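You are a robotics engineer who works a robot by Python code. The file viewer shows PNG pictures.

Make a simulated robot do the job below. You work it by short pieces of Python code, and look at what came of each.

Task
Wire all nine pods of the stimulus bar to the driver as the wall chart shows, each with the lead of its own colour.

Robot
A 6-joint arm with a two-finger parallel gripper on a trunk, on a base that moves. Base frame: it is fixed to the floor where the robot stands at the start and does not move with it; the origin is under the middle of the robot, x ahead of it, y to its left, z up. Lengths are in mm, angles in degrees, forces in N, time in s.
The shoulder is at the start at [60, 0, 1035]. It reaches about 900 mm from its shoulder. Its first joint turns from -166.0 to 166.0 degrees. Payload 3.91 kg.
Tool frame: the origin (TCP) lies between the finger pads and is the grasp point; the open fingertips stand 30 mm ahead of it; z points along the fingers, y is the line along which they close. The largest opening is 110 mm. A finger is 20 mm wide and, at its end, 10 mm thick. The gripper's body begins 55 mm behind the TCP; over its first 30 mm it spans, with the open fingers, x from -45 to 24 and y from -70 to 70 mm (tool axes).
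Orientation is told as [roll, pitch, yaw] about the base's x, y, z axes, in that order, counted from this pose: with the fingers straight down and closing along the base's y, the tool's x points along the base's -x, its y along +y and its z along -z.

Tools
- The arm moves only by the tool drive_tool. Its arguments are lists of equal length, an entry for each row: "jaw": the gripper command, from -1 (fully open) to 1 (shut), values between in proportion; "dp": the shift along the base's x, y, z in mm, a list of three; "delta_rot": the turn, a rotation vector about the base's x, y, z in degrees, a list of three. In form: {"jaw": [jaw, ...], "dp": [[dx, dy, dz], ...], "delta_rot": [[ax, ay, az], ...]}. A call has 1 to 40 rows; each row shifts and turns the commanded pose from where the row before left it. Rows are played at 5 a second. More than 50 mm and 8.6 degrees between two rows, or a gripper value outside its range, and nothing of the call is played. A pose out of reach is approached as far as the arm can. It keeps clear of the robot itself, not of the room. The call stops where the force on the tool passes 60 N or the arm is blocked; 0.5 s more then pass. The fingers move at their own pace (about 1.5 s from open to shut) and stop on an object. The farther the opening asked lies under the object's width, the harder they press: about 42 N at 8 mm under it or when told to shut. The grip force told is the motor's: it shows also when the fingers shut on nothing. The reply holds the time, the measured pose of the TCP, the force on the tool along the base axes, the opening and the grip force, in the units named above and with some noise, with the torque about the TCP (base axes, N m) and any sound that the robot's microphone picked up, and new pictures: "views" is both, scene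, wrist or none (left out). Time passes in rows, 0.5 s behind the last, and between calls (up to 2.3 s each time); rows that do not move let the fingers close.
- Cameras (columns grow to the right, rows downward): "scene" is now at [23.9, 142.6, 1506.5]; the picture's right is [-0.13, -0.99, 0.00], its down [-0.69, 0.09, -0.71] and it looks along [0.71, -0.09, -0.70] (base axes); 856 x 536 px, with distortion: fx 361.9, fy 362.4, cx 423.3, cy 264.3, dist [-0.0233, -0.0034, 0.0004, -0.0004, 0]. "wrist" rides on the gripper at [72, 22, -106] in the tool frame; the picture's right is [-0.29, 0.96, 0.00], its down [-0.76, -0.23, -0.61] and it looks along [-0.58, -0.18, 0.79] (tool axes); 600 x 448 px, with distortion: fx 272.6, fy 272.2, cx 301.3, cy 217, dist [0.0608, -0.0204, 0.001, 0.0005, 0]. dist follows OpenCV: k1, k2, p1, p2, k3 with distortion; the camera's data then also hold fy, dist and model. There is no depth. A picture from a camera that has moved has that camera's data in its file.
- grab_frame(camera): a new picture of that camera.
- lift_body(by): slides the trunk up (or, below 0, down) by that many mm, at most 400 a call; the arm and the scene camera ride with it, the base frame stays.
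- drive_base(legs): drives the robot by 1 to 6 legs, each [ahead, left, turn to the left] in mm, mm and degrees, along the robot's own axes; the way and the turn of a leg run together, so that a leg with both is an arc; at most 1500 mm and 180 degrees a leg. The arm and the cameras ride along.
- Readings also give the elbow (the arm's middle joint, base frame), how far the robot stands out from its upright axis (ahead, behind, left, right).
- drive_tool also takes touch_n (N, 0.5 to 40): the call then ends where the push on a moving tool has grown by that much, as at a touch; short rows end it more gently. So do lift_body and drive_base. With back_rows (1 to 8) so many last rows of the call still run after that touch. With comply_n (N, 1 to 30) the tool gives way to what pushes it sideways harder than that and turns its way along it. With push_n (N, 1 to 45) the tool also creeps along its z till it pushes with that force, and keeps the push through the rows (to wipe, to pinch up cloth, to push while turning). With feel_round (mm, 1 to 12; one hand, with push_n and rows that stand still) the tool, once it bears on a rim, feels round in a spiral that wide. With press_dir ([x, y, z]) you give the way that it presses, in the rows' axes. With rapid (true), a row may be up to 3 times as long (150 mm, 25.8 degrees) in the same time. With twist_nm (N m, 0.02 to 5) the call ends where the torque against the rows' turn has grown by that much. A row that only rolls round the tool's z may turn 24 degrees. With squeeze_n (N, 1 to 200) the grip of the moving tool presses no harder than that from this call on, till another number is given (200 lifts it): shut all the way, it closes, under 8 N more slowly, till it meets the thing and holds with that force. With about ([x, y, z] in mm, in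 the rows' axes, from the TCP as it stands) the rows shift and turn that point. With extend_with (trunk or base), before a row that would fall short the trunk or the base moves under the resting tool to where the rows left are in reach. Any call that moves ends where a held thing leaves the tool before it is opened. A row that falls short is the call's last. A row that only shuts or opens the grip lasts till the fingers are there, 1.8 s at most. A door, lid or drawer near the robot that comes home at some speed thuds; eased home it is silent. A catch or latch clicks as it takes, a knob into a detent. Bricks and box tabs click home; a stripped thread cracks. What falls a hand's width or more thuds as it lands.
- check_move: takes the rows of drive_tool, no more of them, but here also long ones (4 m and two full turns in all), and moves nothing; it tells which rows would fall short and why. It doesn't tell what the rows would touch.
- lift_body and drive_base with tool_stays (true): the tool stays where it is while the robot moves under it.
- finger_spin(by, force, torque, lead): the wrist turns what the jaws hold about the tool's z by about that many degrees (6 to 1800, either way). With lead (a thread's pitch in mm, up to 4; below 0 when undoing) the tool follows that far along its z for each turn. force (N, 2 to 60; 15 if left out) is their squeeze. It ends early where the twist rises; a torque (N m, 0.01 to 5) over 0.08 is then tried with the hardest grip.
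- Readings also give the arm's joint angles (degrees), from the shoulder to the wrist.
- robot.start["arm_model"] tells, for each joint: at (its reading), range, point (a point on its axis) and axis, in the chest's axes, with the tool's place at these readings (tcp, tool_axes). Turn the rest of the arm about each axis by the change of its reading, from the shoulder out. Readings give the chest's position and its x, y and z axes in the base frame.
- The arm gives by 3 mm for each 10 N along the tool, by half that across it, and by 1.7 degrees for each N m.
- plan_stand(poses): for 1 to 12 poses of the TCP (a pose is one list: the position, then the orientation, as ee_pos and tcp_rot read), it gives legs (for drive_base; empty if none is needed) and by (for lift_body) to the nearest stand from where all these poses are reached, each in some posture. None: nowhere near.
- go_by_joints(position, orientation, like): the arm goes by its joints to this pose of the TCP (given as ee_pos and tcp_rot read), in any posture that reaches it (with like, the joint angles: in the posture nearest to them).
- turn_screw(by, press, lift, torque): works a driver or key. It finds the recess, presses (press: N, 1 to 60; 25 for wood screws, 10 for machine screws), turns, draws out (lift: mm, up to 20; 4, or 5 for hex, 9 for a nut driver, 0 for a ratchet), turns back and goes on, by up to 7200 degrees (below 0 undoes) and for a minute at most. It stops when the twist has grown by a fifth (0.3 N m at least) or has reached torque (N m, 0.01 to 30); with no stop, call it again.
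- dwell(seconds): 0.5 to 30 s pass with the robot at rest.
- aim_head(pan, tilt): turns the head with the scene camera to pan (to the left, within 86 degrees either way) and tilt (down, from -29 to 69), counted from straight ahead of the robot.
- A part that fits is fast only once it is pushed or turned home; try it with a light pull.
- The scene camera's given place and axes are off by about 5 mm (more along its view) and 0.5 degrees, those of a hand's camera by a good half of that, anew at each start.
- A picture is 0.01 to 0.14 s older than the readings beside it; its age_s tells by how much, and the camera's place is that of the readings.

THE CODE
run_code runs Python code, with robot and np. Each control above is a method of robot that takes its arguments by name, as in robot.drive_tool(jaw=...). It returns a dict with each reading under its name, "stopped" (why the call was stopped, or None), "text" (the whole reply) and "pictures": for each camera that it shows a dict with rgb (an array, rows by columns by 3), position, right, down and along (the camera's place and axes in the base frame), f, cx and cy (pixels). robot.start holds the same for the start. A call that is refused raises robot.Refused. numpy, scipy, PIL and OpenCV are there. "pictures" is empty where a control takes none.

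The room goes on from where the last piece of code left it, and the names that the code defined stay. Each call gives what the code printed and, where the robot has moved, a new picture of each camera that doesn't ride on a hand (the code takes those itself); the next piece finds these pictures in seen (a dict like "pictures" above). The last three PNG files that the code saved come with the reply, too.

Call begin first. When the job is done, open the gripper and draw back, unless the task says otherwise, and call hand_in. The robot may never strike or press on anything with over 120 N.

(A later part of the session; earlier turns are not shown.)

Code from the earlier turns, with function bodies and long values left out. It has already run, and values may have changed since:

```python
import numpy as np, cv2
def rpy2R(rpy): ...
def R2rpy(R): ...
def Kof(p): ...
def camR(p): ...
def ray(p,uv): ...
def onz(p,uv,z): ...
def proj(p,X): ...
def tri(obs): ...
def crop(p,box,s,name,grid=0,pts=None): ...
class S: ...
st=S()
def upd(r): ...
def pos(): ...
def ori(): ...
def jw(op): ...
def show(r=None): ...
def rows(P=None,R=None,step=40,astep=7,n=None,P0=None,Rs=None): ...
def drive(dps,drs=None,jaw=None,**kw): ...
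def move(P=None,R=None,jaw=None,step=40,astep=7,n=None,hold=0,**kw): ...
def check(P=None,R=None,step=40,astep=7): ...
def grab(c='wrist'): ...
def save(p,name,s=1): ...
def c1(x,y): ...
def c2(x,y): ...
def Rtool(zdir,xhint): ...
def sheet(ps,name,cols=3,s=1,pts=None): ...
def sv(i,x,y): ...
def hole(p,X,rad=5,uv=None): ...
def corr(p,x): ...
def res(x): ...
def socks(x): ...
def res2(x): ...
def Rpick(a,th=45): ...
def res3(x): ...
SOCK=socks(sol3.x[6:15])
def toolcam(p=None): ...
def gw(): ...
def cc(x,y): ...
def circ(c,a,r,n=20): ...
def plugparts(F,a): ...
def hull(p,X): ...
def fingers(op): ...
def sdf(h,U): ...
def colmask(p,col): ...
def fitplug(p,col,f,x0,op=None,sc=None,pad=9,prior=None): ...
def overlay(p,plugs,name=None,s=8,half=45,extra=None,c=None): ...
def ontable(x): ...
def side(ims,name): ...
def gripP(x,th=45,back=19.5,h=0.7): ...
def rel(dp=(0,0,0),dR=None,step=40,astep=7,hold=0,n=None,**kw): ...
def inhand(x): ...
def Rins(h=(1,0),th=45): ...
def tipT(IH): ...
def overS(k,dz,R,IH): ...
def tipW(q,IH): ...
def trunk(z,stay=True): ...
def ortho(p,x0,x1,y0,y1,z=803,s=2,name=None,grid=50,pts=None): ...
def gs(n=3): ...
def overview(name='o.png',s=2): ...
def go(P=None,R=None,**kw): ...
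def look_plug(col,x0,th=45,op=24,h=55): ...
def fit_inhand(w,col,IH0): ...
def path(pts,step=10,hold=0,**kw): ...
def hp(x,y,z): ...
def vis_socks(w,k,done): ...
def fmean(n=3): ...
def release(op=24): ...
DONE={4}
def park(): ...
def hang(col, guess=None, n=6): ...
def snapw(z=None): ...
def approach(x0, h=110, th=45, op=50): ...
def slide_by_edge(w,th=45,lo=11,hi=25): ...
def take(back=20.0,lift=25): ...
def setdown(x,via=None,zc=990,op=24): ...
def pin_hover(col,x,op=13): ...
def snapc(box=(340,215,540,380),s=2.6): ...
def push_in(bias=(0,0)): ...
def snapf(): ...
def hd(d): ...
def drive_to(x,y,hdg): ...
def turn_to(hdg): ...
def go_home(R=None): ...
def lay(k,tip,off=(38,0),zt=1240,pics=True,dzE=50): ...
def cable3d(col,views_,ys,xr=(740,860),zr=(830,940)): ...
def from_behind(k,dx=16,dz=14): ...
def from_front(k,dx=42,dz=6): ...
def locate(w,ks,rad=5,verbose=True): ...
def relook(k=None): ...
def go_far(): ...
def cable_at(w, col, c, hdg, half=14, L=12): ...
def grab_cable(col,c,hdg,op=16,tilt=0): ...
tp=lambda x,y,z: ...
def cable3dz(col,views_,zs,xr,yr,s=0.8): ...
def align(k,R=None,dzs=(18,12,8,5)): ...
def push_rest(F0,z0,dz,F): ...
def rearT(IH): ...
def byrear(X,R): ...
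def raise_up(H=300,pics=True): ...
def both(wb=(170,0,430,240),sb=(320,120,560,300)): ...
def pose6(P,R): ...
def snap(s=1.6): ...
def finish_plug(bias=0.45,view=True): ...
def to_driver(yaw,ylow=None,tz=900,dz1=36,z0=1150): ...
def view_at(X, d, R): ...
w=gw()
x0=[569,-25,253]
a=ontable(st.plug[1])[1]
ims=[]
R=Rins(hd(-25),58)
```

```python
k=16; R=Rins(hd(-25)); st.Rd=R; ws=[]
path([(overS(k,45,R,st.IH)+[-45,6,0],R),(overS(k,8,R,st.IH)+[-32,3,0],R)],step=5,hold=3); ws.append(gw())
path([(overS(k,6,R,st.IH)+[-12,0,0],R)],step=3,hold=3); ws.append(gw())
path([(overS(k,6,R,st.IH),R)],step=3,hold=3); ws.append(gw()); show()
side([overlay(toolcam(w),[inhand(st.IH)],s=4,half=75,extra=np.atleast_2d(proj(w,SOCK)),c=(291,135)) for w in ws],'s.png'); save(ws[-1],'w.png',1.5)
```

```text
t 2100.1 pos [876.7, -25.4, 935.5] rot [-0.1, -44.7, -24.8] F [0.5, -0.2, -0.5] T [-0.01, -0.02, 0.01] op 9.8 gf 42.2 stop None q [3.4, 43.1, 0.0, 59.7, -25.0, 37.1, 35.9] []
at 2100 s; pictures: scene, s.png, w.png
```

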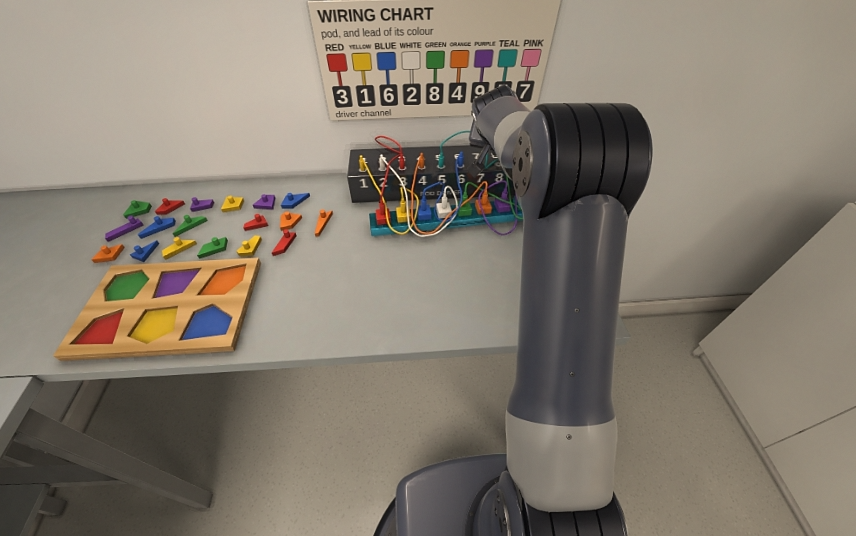

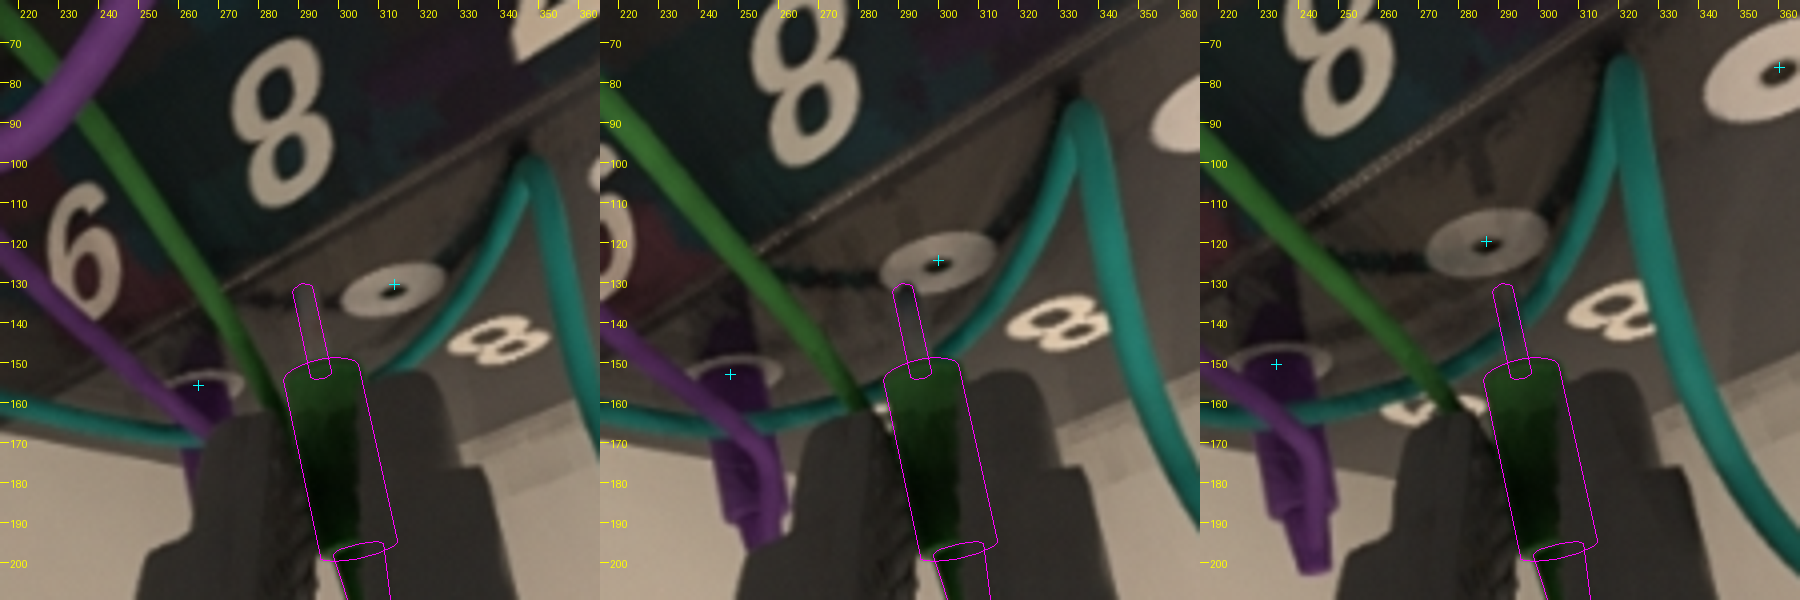

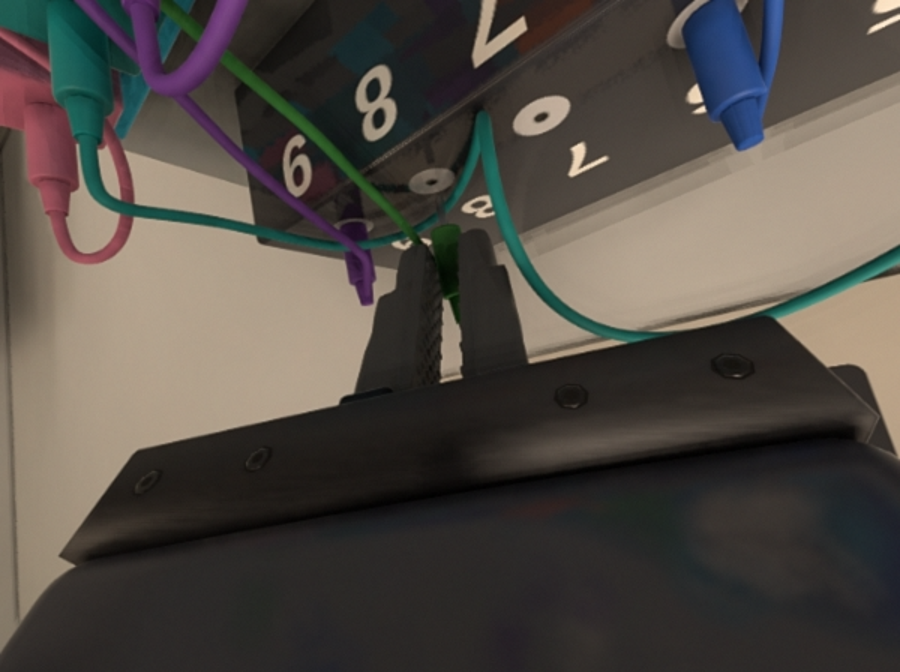

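```python
align(16,st.Rd,dzs=(10,8,6,5))
```

```text
tip-socket [-0.79  0.34  9.06] filtered [-0.79  0.34  9.06] [15, 16] F [-1.0, -0.1, -0.1]
tip-socket [-0.19  0.92  8.32] filtered [0.16 0.65 8.16] [15, 16] F [0.6, 0.4, -0.2]
tip-socket [ 0.8  -0.08  6.21] filtered [ 0.6  -0.05  6.07] [15, 16] F [0.4, 0.0, 0.2]
tip-socket [ 0.85 -0.18  4.98] filtered [ 0.59 -0.12  4.99] [15, 16] F [-0.2, 1.0, 0.3]
at 2104 s; pictures: scene, f.png, w.png
```

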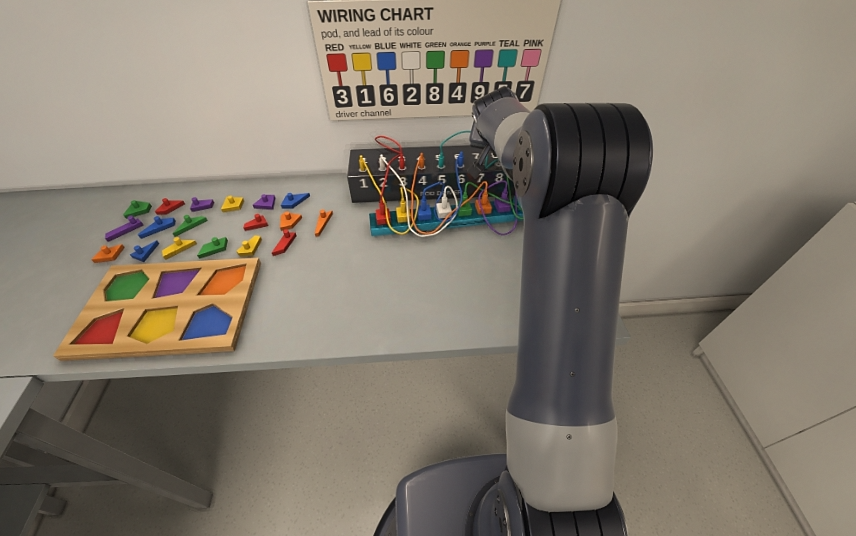

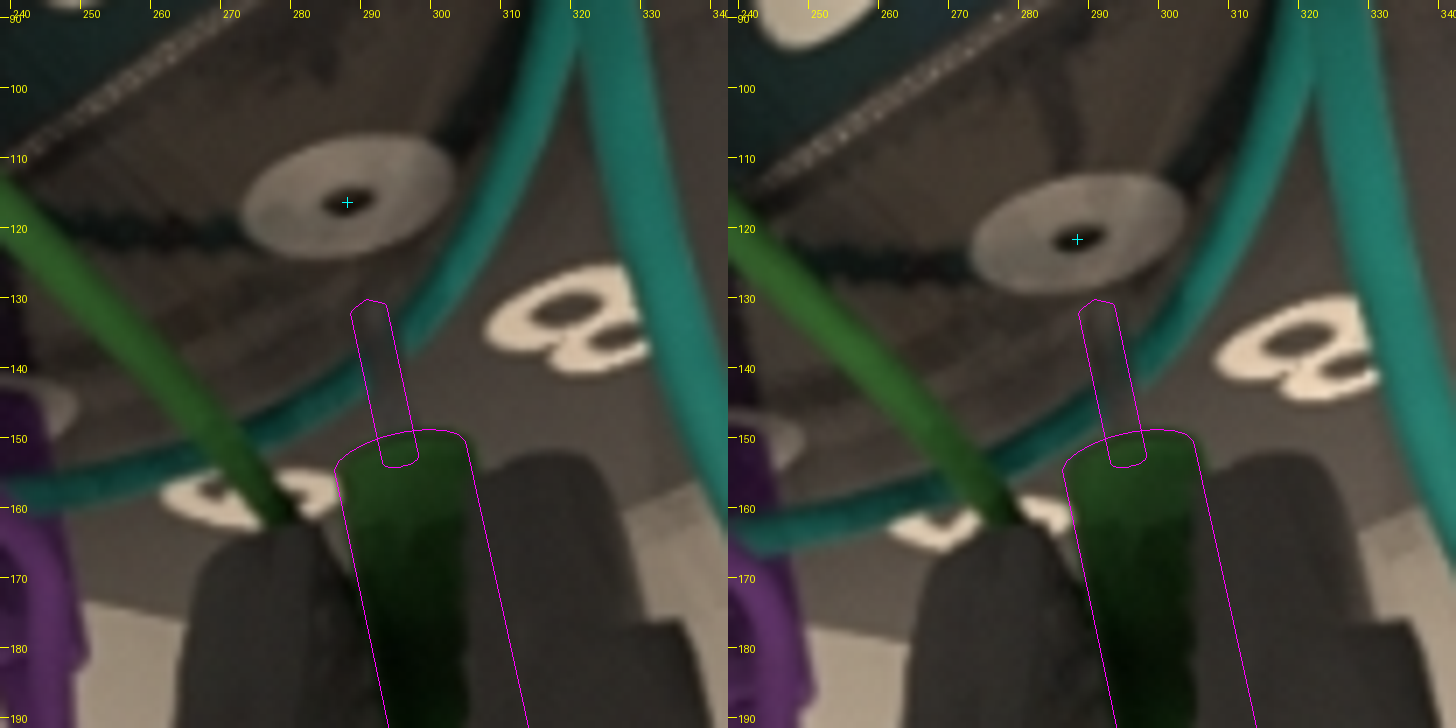

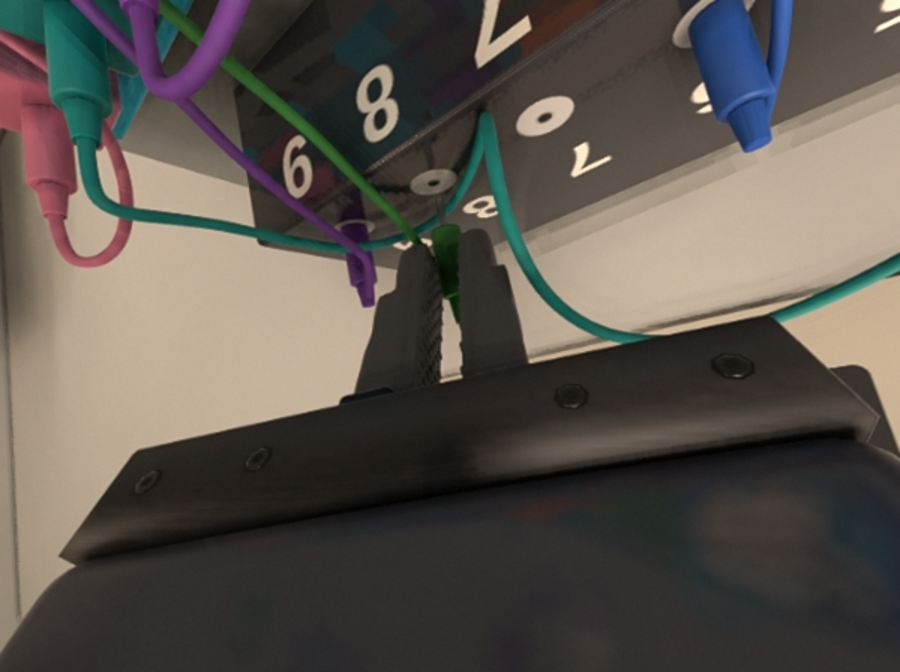

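```python
finish_plug(); print(DONE)
```

```text
cmd -4 z -2.1 [0.23 0.68 0.82]
 cmd -6 z -4.4 [ 0.32 -0.61  2.43]
 cmd -8 z -6.6 [-1.7  -0.55  3.  ]
 cmd -10 z -8.0 [-0.18 -1.32  3.23]
 cmd -13 z -9.5 [0.06 0.8  6.44]
 cmd -16 z -10.6 [0.02 0.2  9.28]
 cmd -19 z -12.8 [0.68 0.56 8.34]
 cmd -22 z -15.3 [-0.08  0.43 11.23]
 cmd -24 z -15.4 [-1.95  0.83 14.64]
locate [] shift [0. 0. 0.] [0. 0. 0.] res []
pressed tip [ -0.22  -1.5  -14.28]
seated True
  pull -16.6 -15.1 [1.18 0.52 3.76]
  pull -15.6 -15.1 [0.98 1.48 2.42]
  pull -14.6 -15.0 [0.98 1.9  0.66]
  pull -13.6 -14.3 [ 0.84  0.11 -2.58]
held True reseated with [-0.36  0.98  4.44]
{0, 1, 2, 3, 4, 5, 6, 7, 8, 9, 10, 11, 12, 13, 14, 16, 17}
at 2139 s; pictures: scene, g.png, w.png, o.png
```

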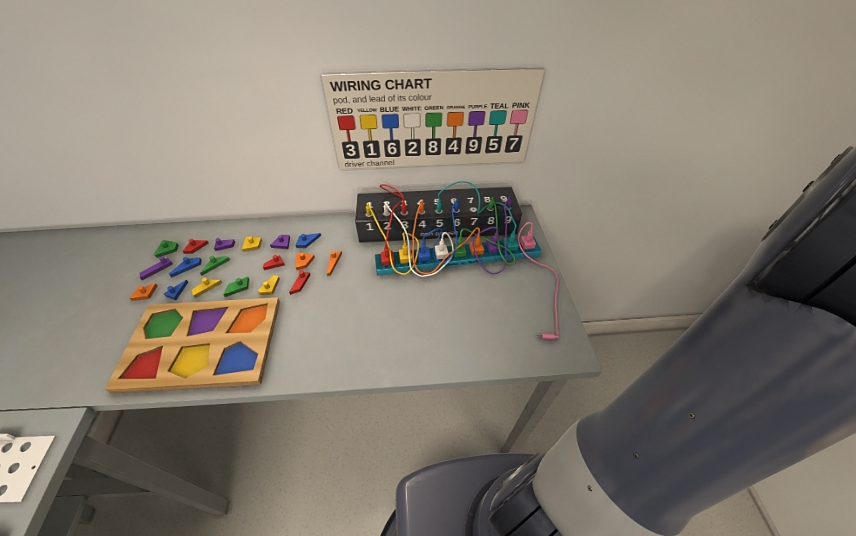

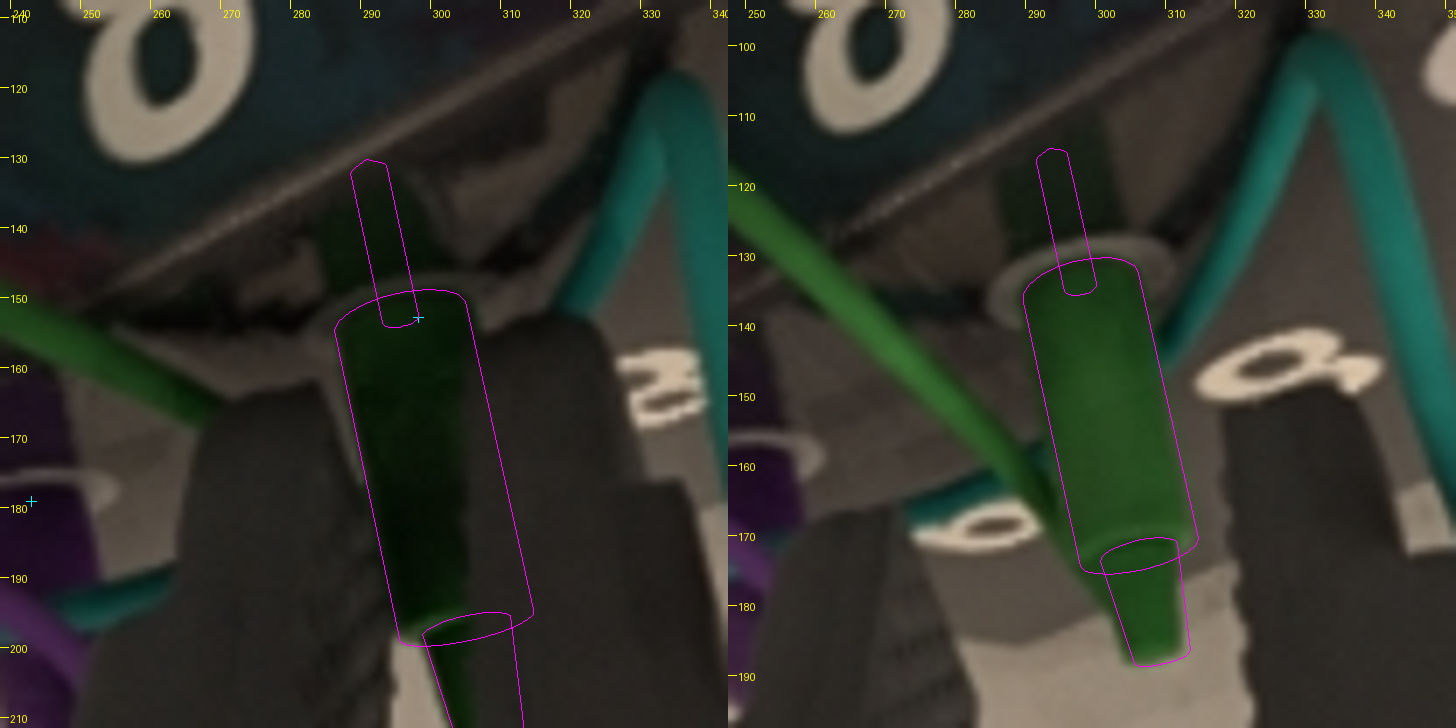

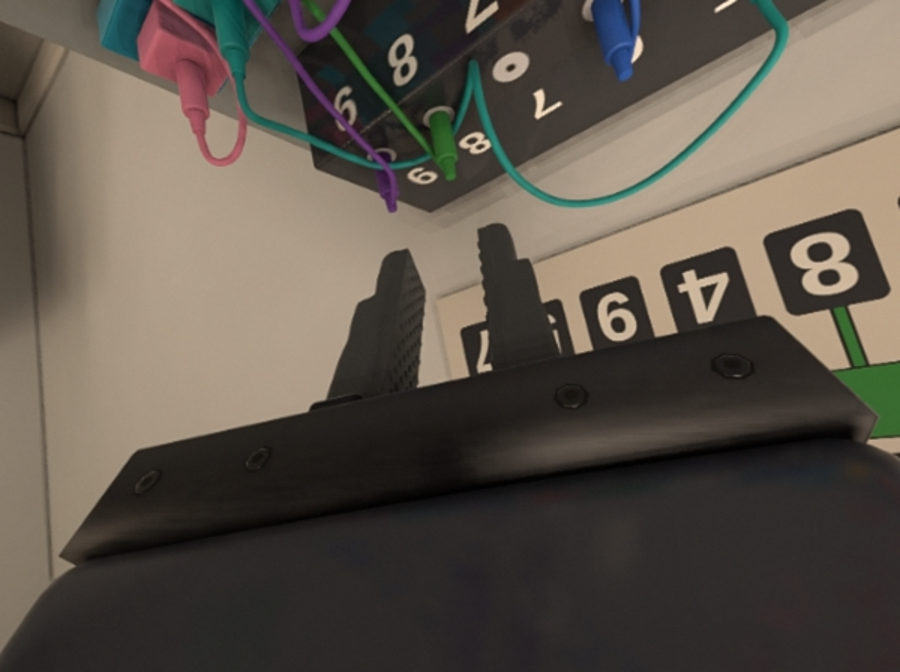

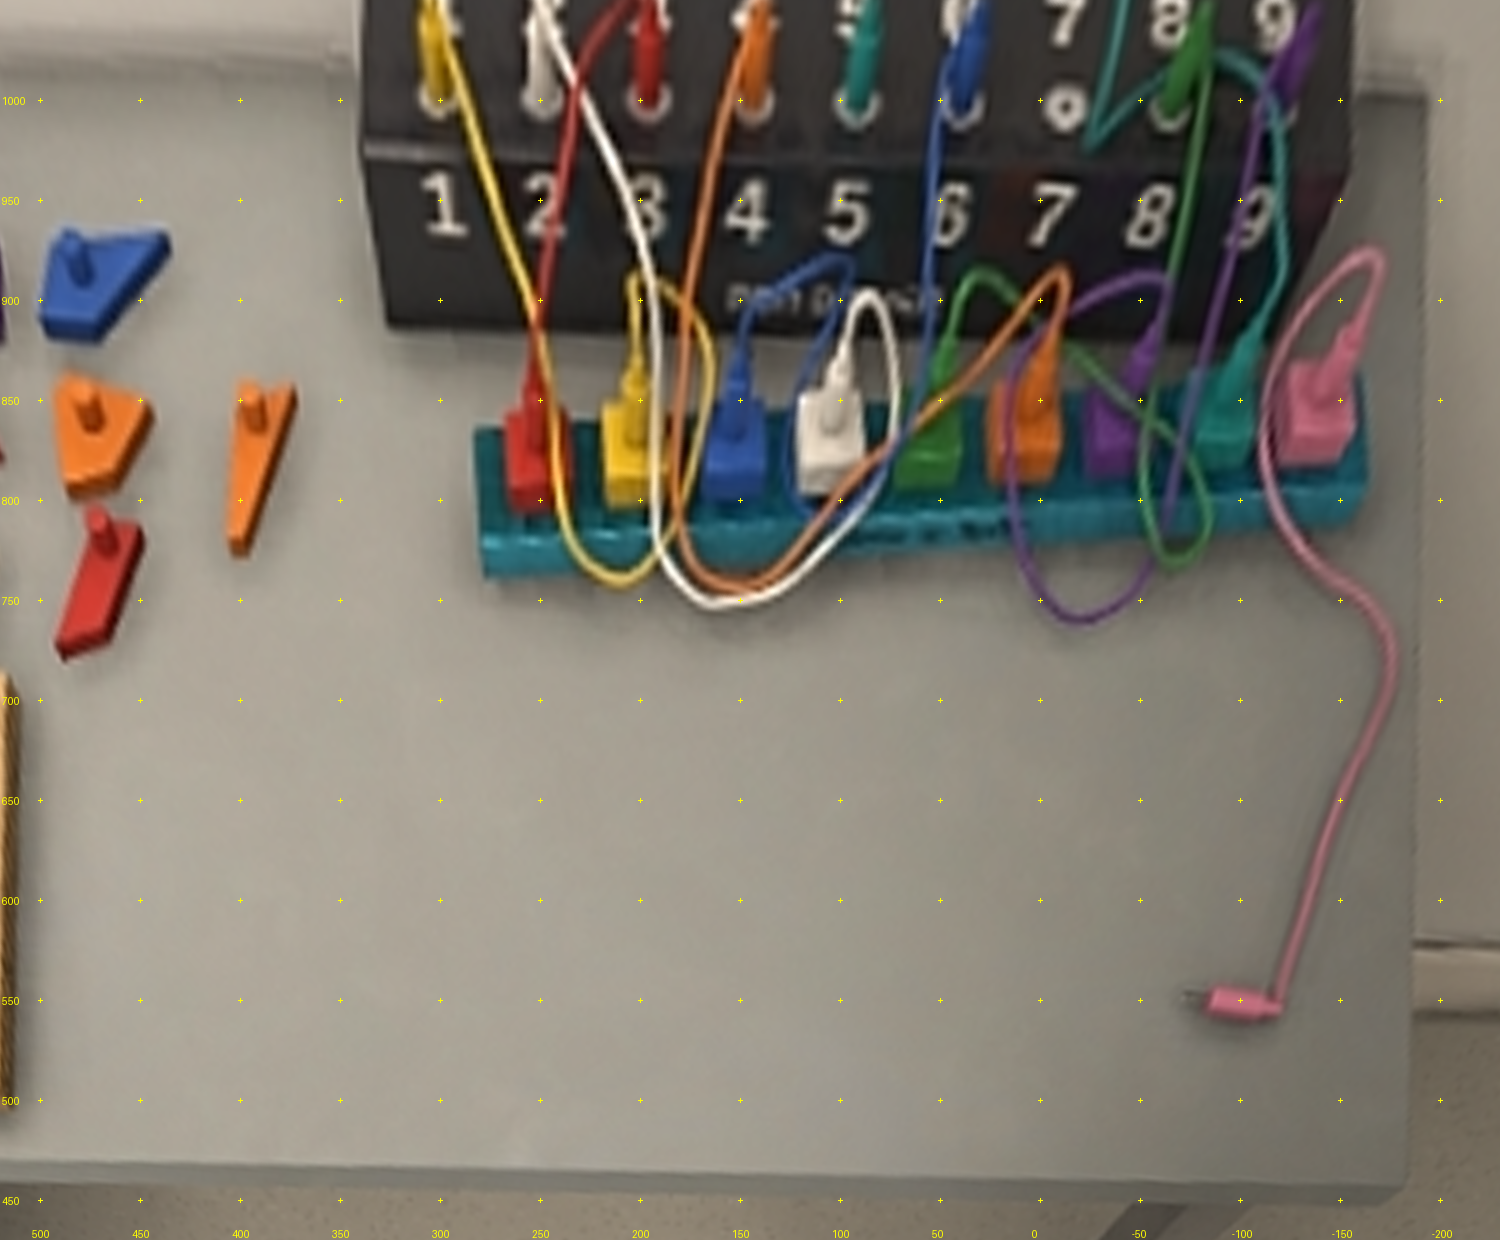

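```python
x0=[547,-84,83]
approach(x0,h=95); look_plug('pink',x0,op=22)
```

```text
t 2144.6 pos [544.4, -117.6, 924.5] rot [-0.2, 45.0, -96.9] F [1.0, -0.2, 0.6] T [0.01, 0.01, -0.01] op 50.1 gf 0.0 stop None q [44.8, 44.8, 0.0, 86.9, 34.2, 81.8, 36.4] []
far fit [545.01 -82.36  82.41] 0.9982889123643056
near fit [543.9  -81.76  80.87] 0.9885397052472354
at 2147 s; pictures: scene, f.png
```

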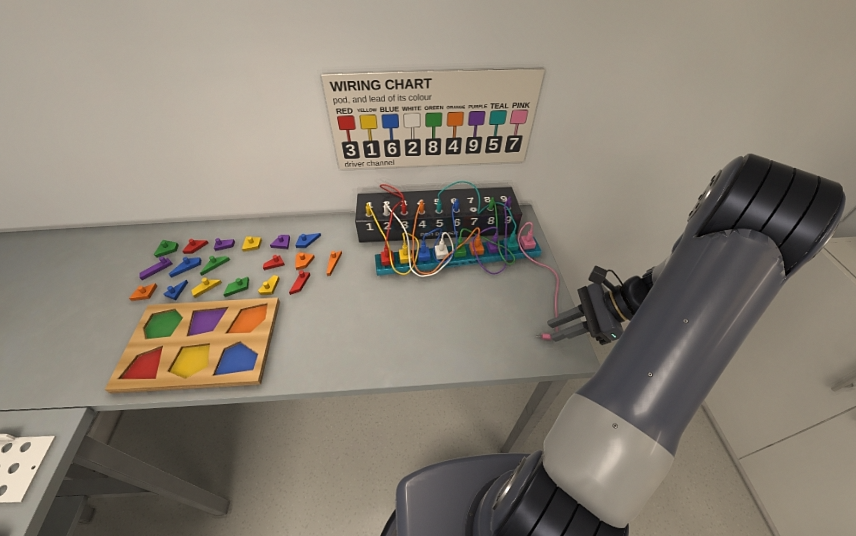

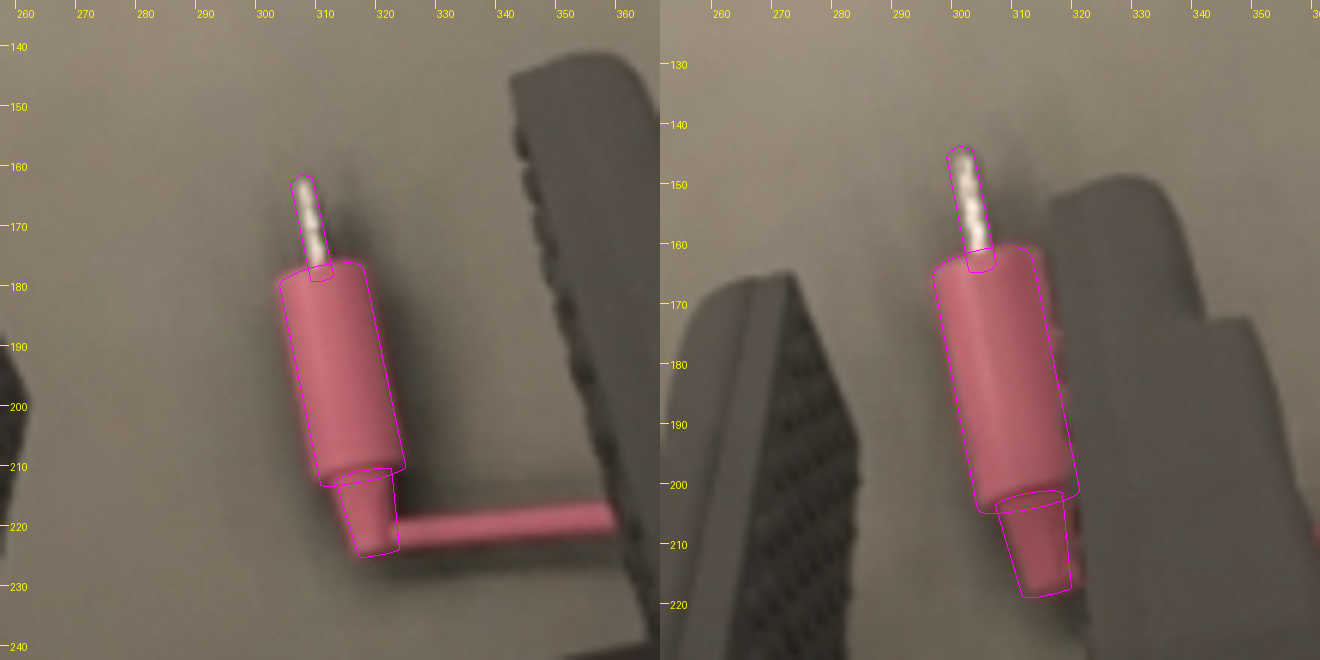

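```python
take(back=20)
a=ontable(st.plug[1])[1]; ims=[]
for X,R in (((585,-95,925),Rpick(a,25)),((670,-30,1040),rpy2R([0,0,-45])),((770,30,1085),Rins(hd(-32),80))):
    path([(byrear(X,R),R)],step=6,hold=2); ims.append(gw()); print(st.r['force'])
trunk(900)
R=Rins(hd(-35),60); path([(byrear((822,38,1025),R),R)],step=6,hold=3); show()
side([crop(g,(100,0,580,300),1.25,None) for g in ims],'s.png'); save(gw(),'w.png',1.5)
```

```text
STOPPED stopped in row 11: the force on the tool changed by as much as was asked; the commanded pose now lies on the row's line, as far along as the tool got
touch True [-1.6, 1.42, 2.26] corner height -0.5 0.7
opening 10.0 [0.1, 0.4, 2.4]
in hand [19.1  5.4  0.   0.1] op 10.0
[0.2, -0.4, 0.7]
[0.5, 0.4, 0.0]
[1.0, -0.4, 1.1]
t 2176.0 pos [801.5, 50.9, 1028.1] rot [0.1, -29.9, -34.8] F [-0.3, 0.5, 0.1] T [-0.03, -0.02, 0.02] op 10.0 gf 42.0 stop None q [-4.5, 35.0, 0.0, 51.7, -19.4, 70.2, 41.9] []
at 2176 s; pictures: scene, g.png, s.png, w.png
```

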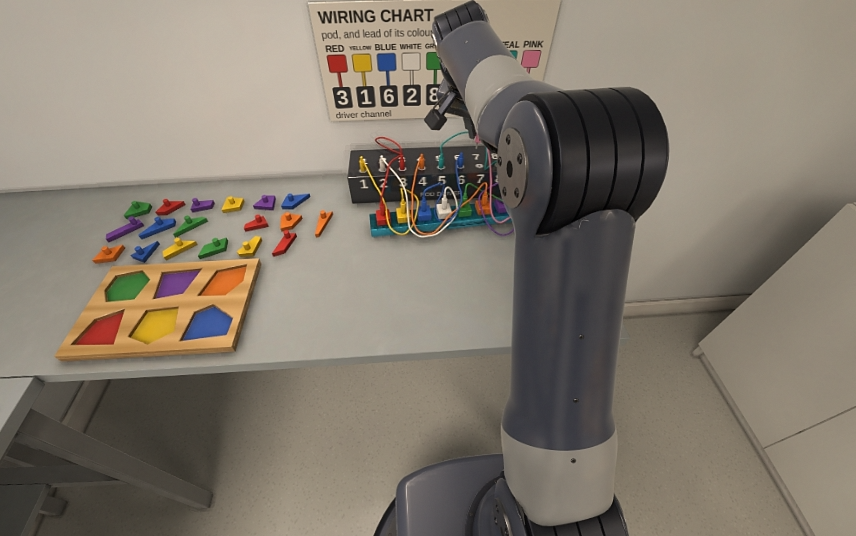

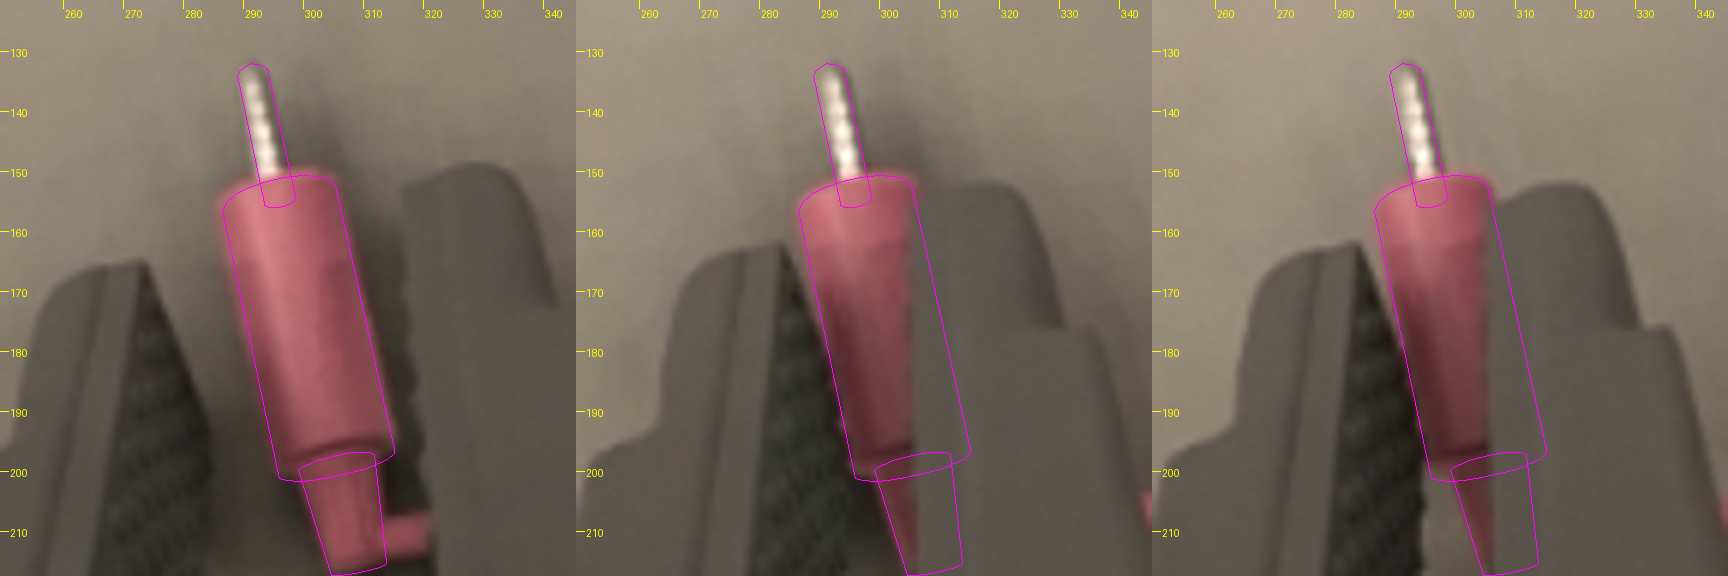

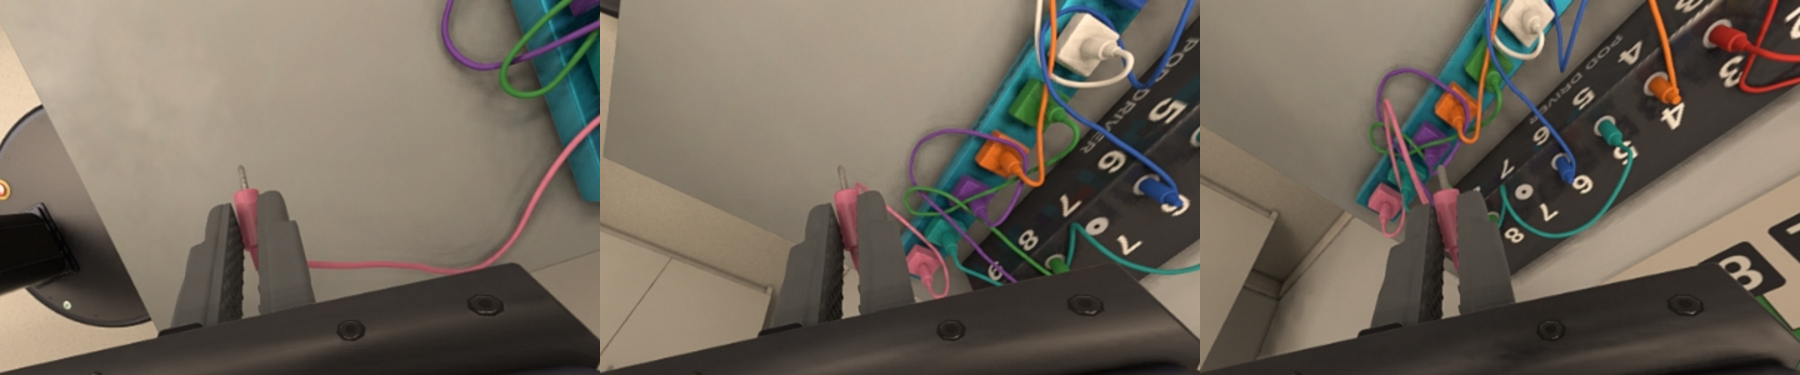

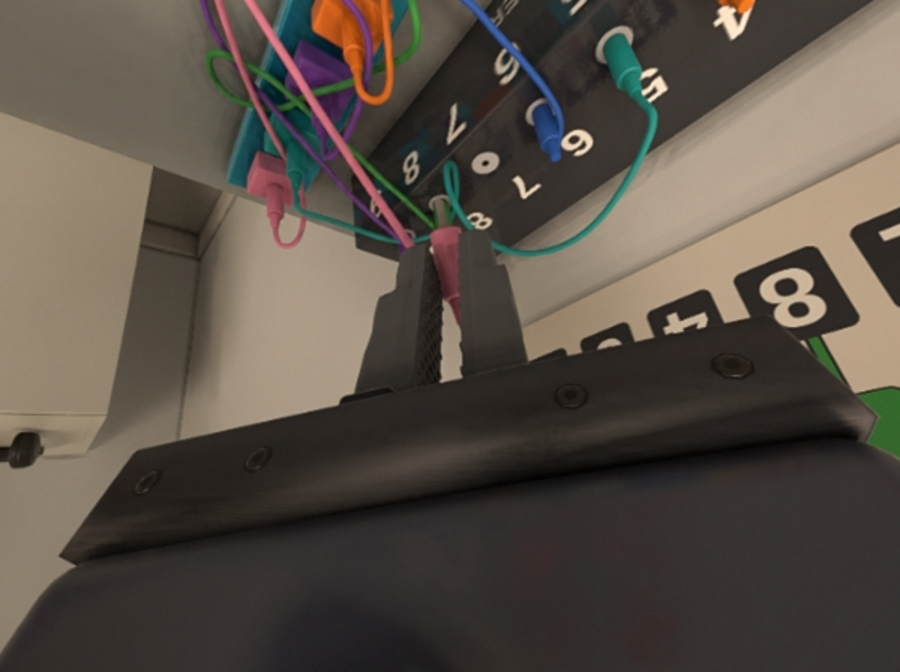

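```python
st.IH=[19.6,5.4,0,0.15]
k=15; R=Rins(hd(-35)); st.Rd=R; ws=[]
path([(overS(k,48,R,st.IH)+[-50,24,0],R),(overS(k,14,R,st.IH)+[-30,17,0],R)],step=5,hold=3); ws.append(gw())
path([(overS(k,10,R,st.IH)+[-12,8,0],R)],step=3,hold=3); ws.append(gw())
path([(overS(k,10,R,st.IH),R)],step=3,hold=3); ws.append(gw()); show()
side([overlay(toolcam(w),[inhand(st.IH)],s=4,half=75,extra=np.atleast_2d(proj(w,SOCK)),c=(291,135)) for w in ws],'s.png'); save(ws[-1],'w.png',1.5)
```

```text
t 2184.7 pos [878.3, 23.5, 939.0] rot [0.0, -44.9, -34.6] F [-0.5, -0.4, -0.2] T [-0.01, 0.0, 0.01] op 10.0 gf 41.7 stop None q [-4.0, 45.3, 0.0, 55.9, -36.6, 46.9, 56.1] []
at 2185 s; pictures: scene, s.png, w.png
```

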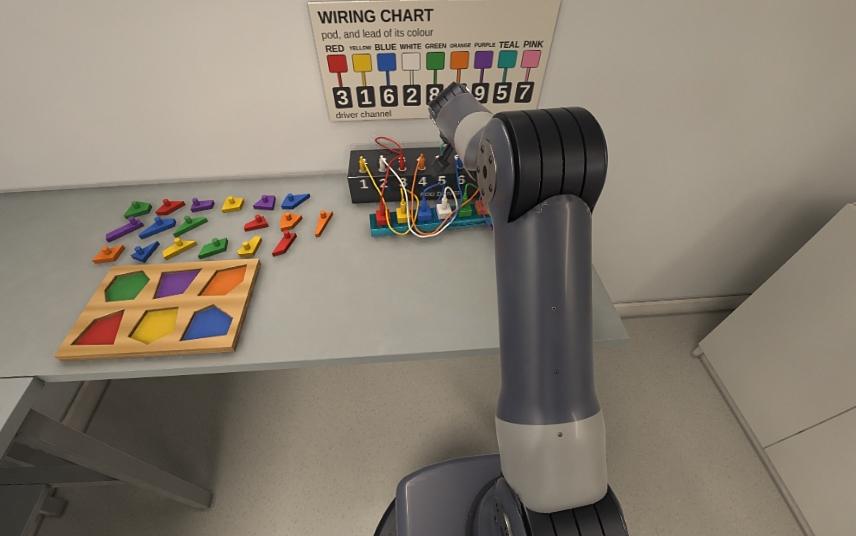

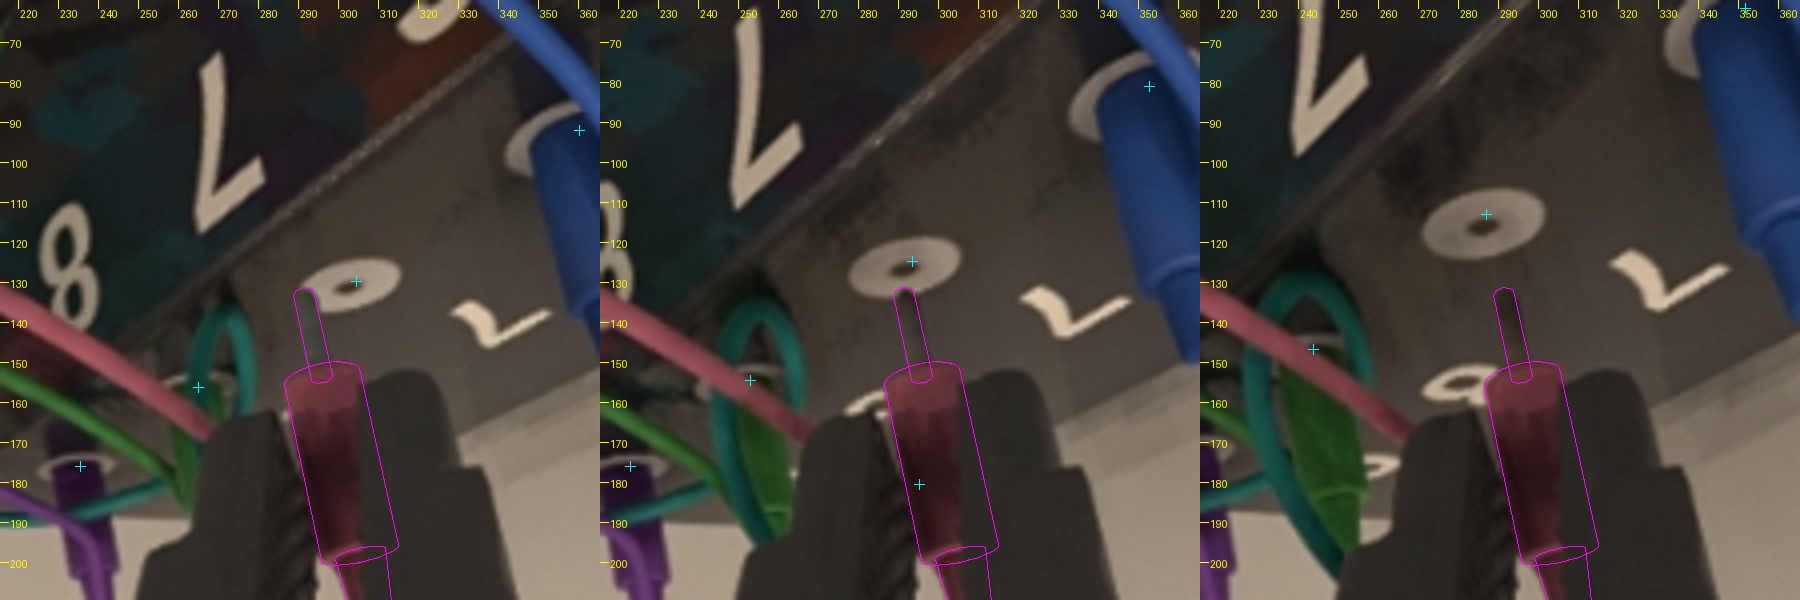

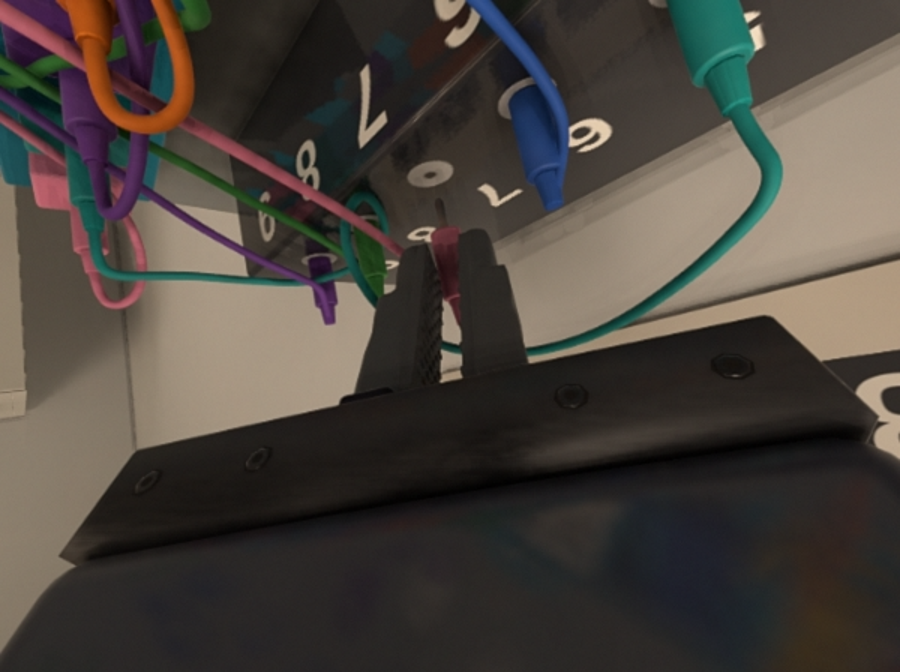

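```python
align(15,st.Rd,dzs=(11,9,7,5))
```

```text
tip-socket [-0.44  1.1  10.46] filtered [-0.44  1.1  10.46] [15] F [0.3, 0.9, 0.7]
tip-socket [-0.2  -0.41  9.45] filtered [ 0.15 -0.29  9.23] [15] F [-0.4, -0.6, -0.1]
tip-socket [-0.47  0.21  7.56] filtered [0.18 0.15 7.19] [15] F [0.3, 0.3, 0.4]
tip-socket [ 0.92 -0.39  4.31] filtered [ 0.6  -0.27  4.83] [15] F [0.1, 0.3, -0.1]
at 2188 s; pictures: scene, f.png, w.png
```

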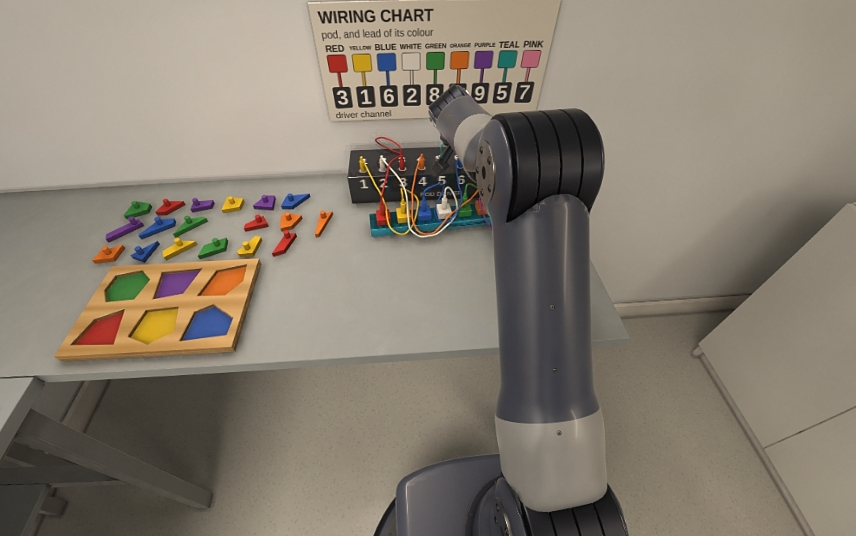

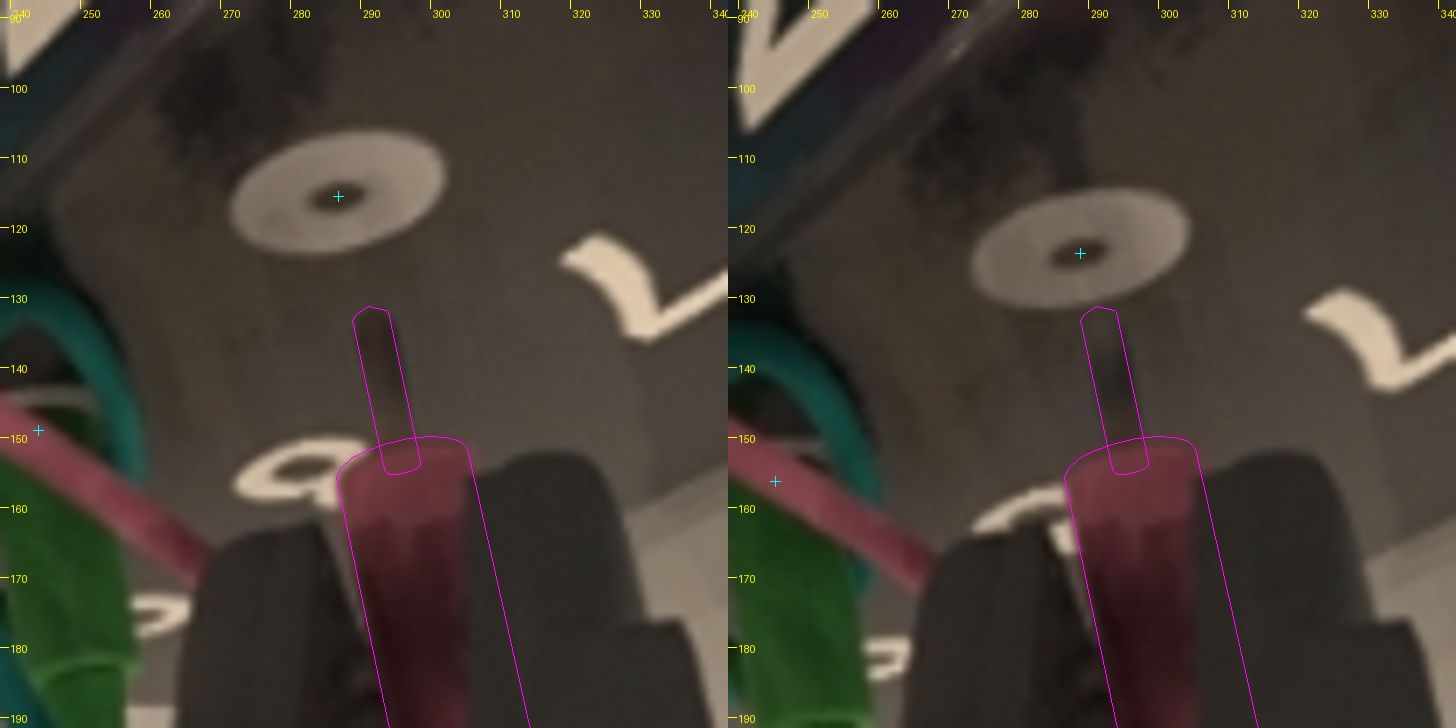

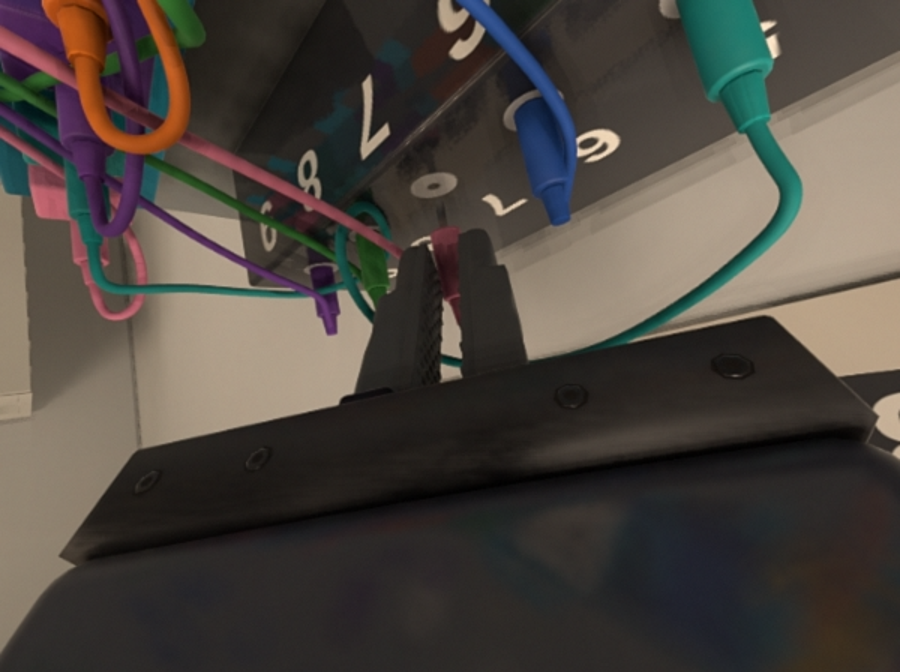

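```python
new=[19.2,5.4,0,0.15]; st.e=st.e+ori()@(tipT(new)-tipT(st.IH)); st.IH=new
finish_plug(); print(DONE)
```

```text
cmd -4 z -2.2 [-1.83  1.02  1.93]
 cmd -6 z -2.9 [0.17 1.19 3.38]
 cmd -8 z -7.7 [0.11 0.27 2.74]
 cmd -10 z -7.2 [0.13 0.27 4.22]
 cmd -13 z -8.5 [-2.42  0.81  7.69]
 cmd -16 z -9.6 [-0.41  0.57 10.59]
 cmd -19 z -12.9 [-0.06  0.46  8.94]
 cmd -22 z -13.1 [ 0.02  0.1  13.28]
 cmd -24 z -13.2 [ 0.2  -0.14 17.74]
locate [] shift [0. 0. 0.] [0. 0. 0.] res []
pressed tip [  0.02  -0.06 -13.77]
seated True
  pull -14.2 -12.7 [0.8  0.67 1.96]
  pull -13.2 -12.6 [1.06 1.82 0.04]
  pull -12.2 -12.5 [ 0.6   2.43 -3.19]
held True reseated with [-0.18  1.67  4.17]
{0, 1, 2, 3, 4, 5, 6, 7, 8, 9, 10, 11, 12, 13, 14, 15, 16, 17}
at 2223 s; pictures: scene, g.png, w.png, o.png
```

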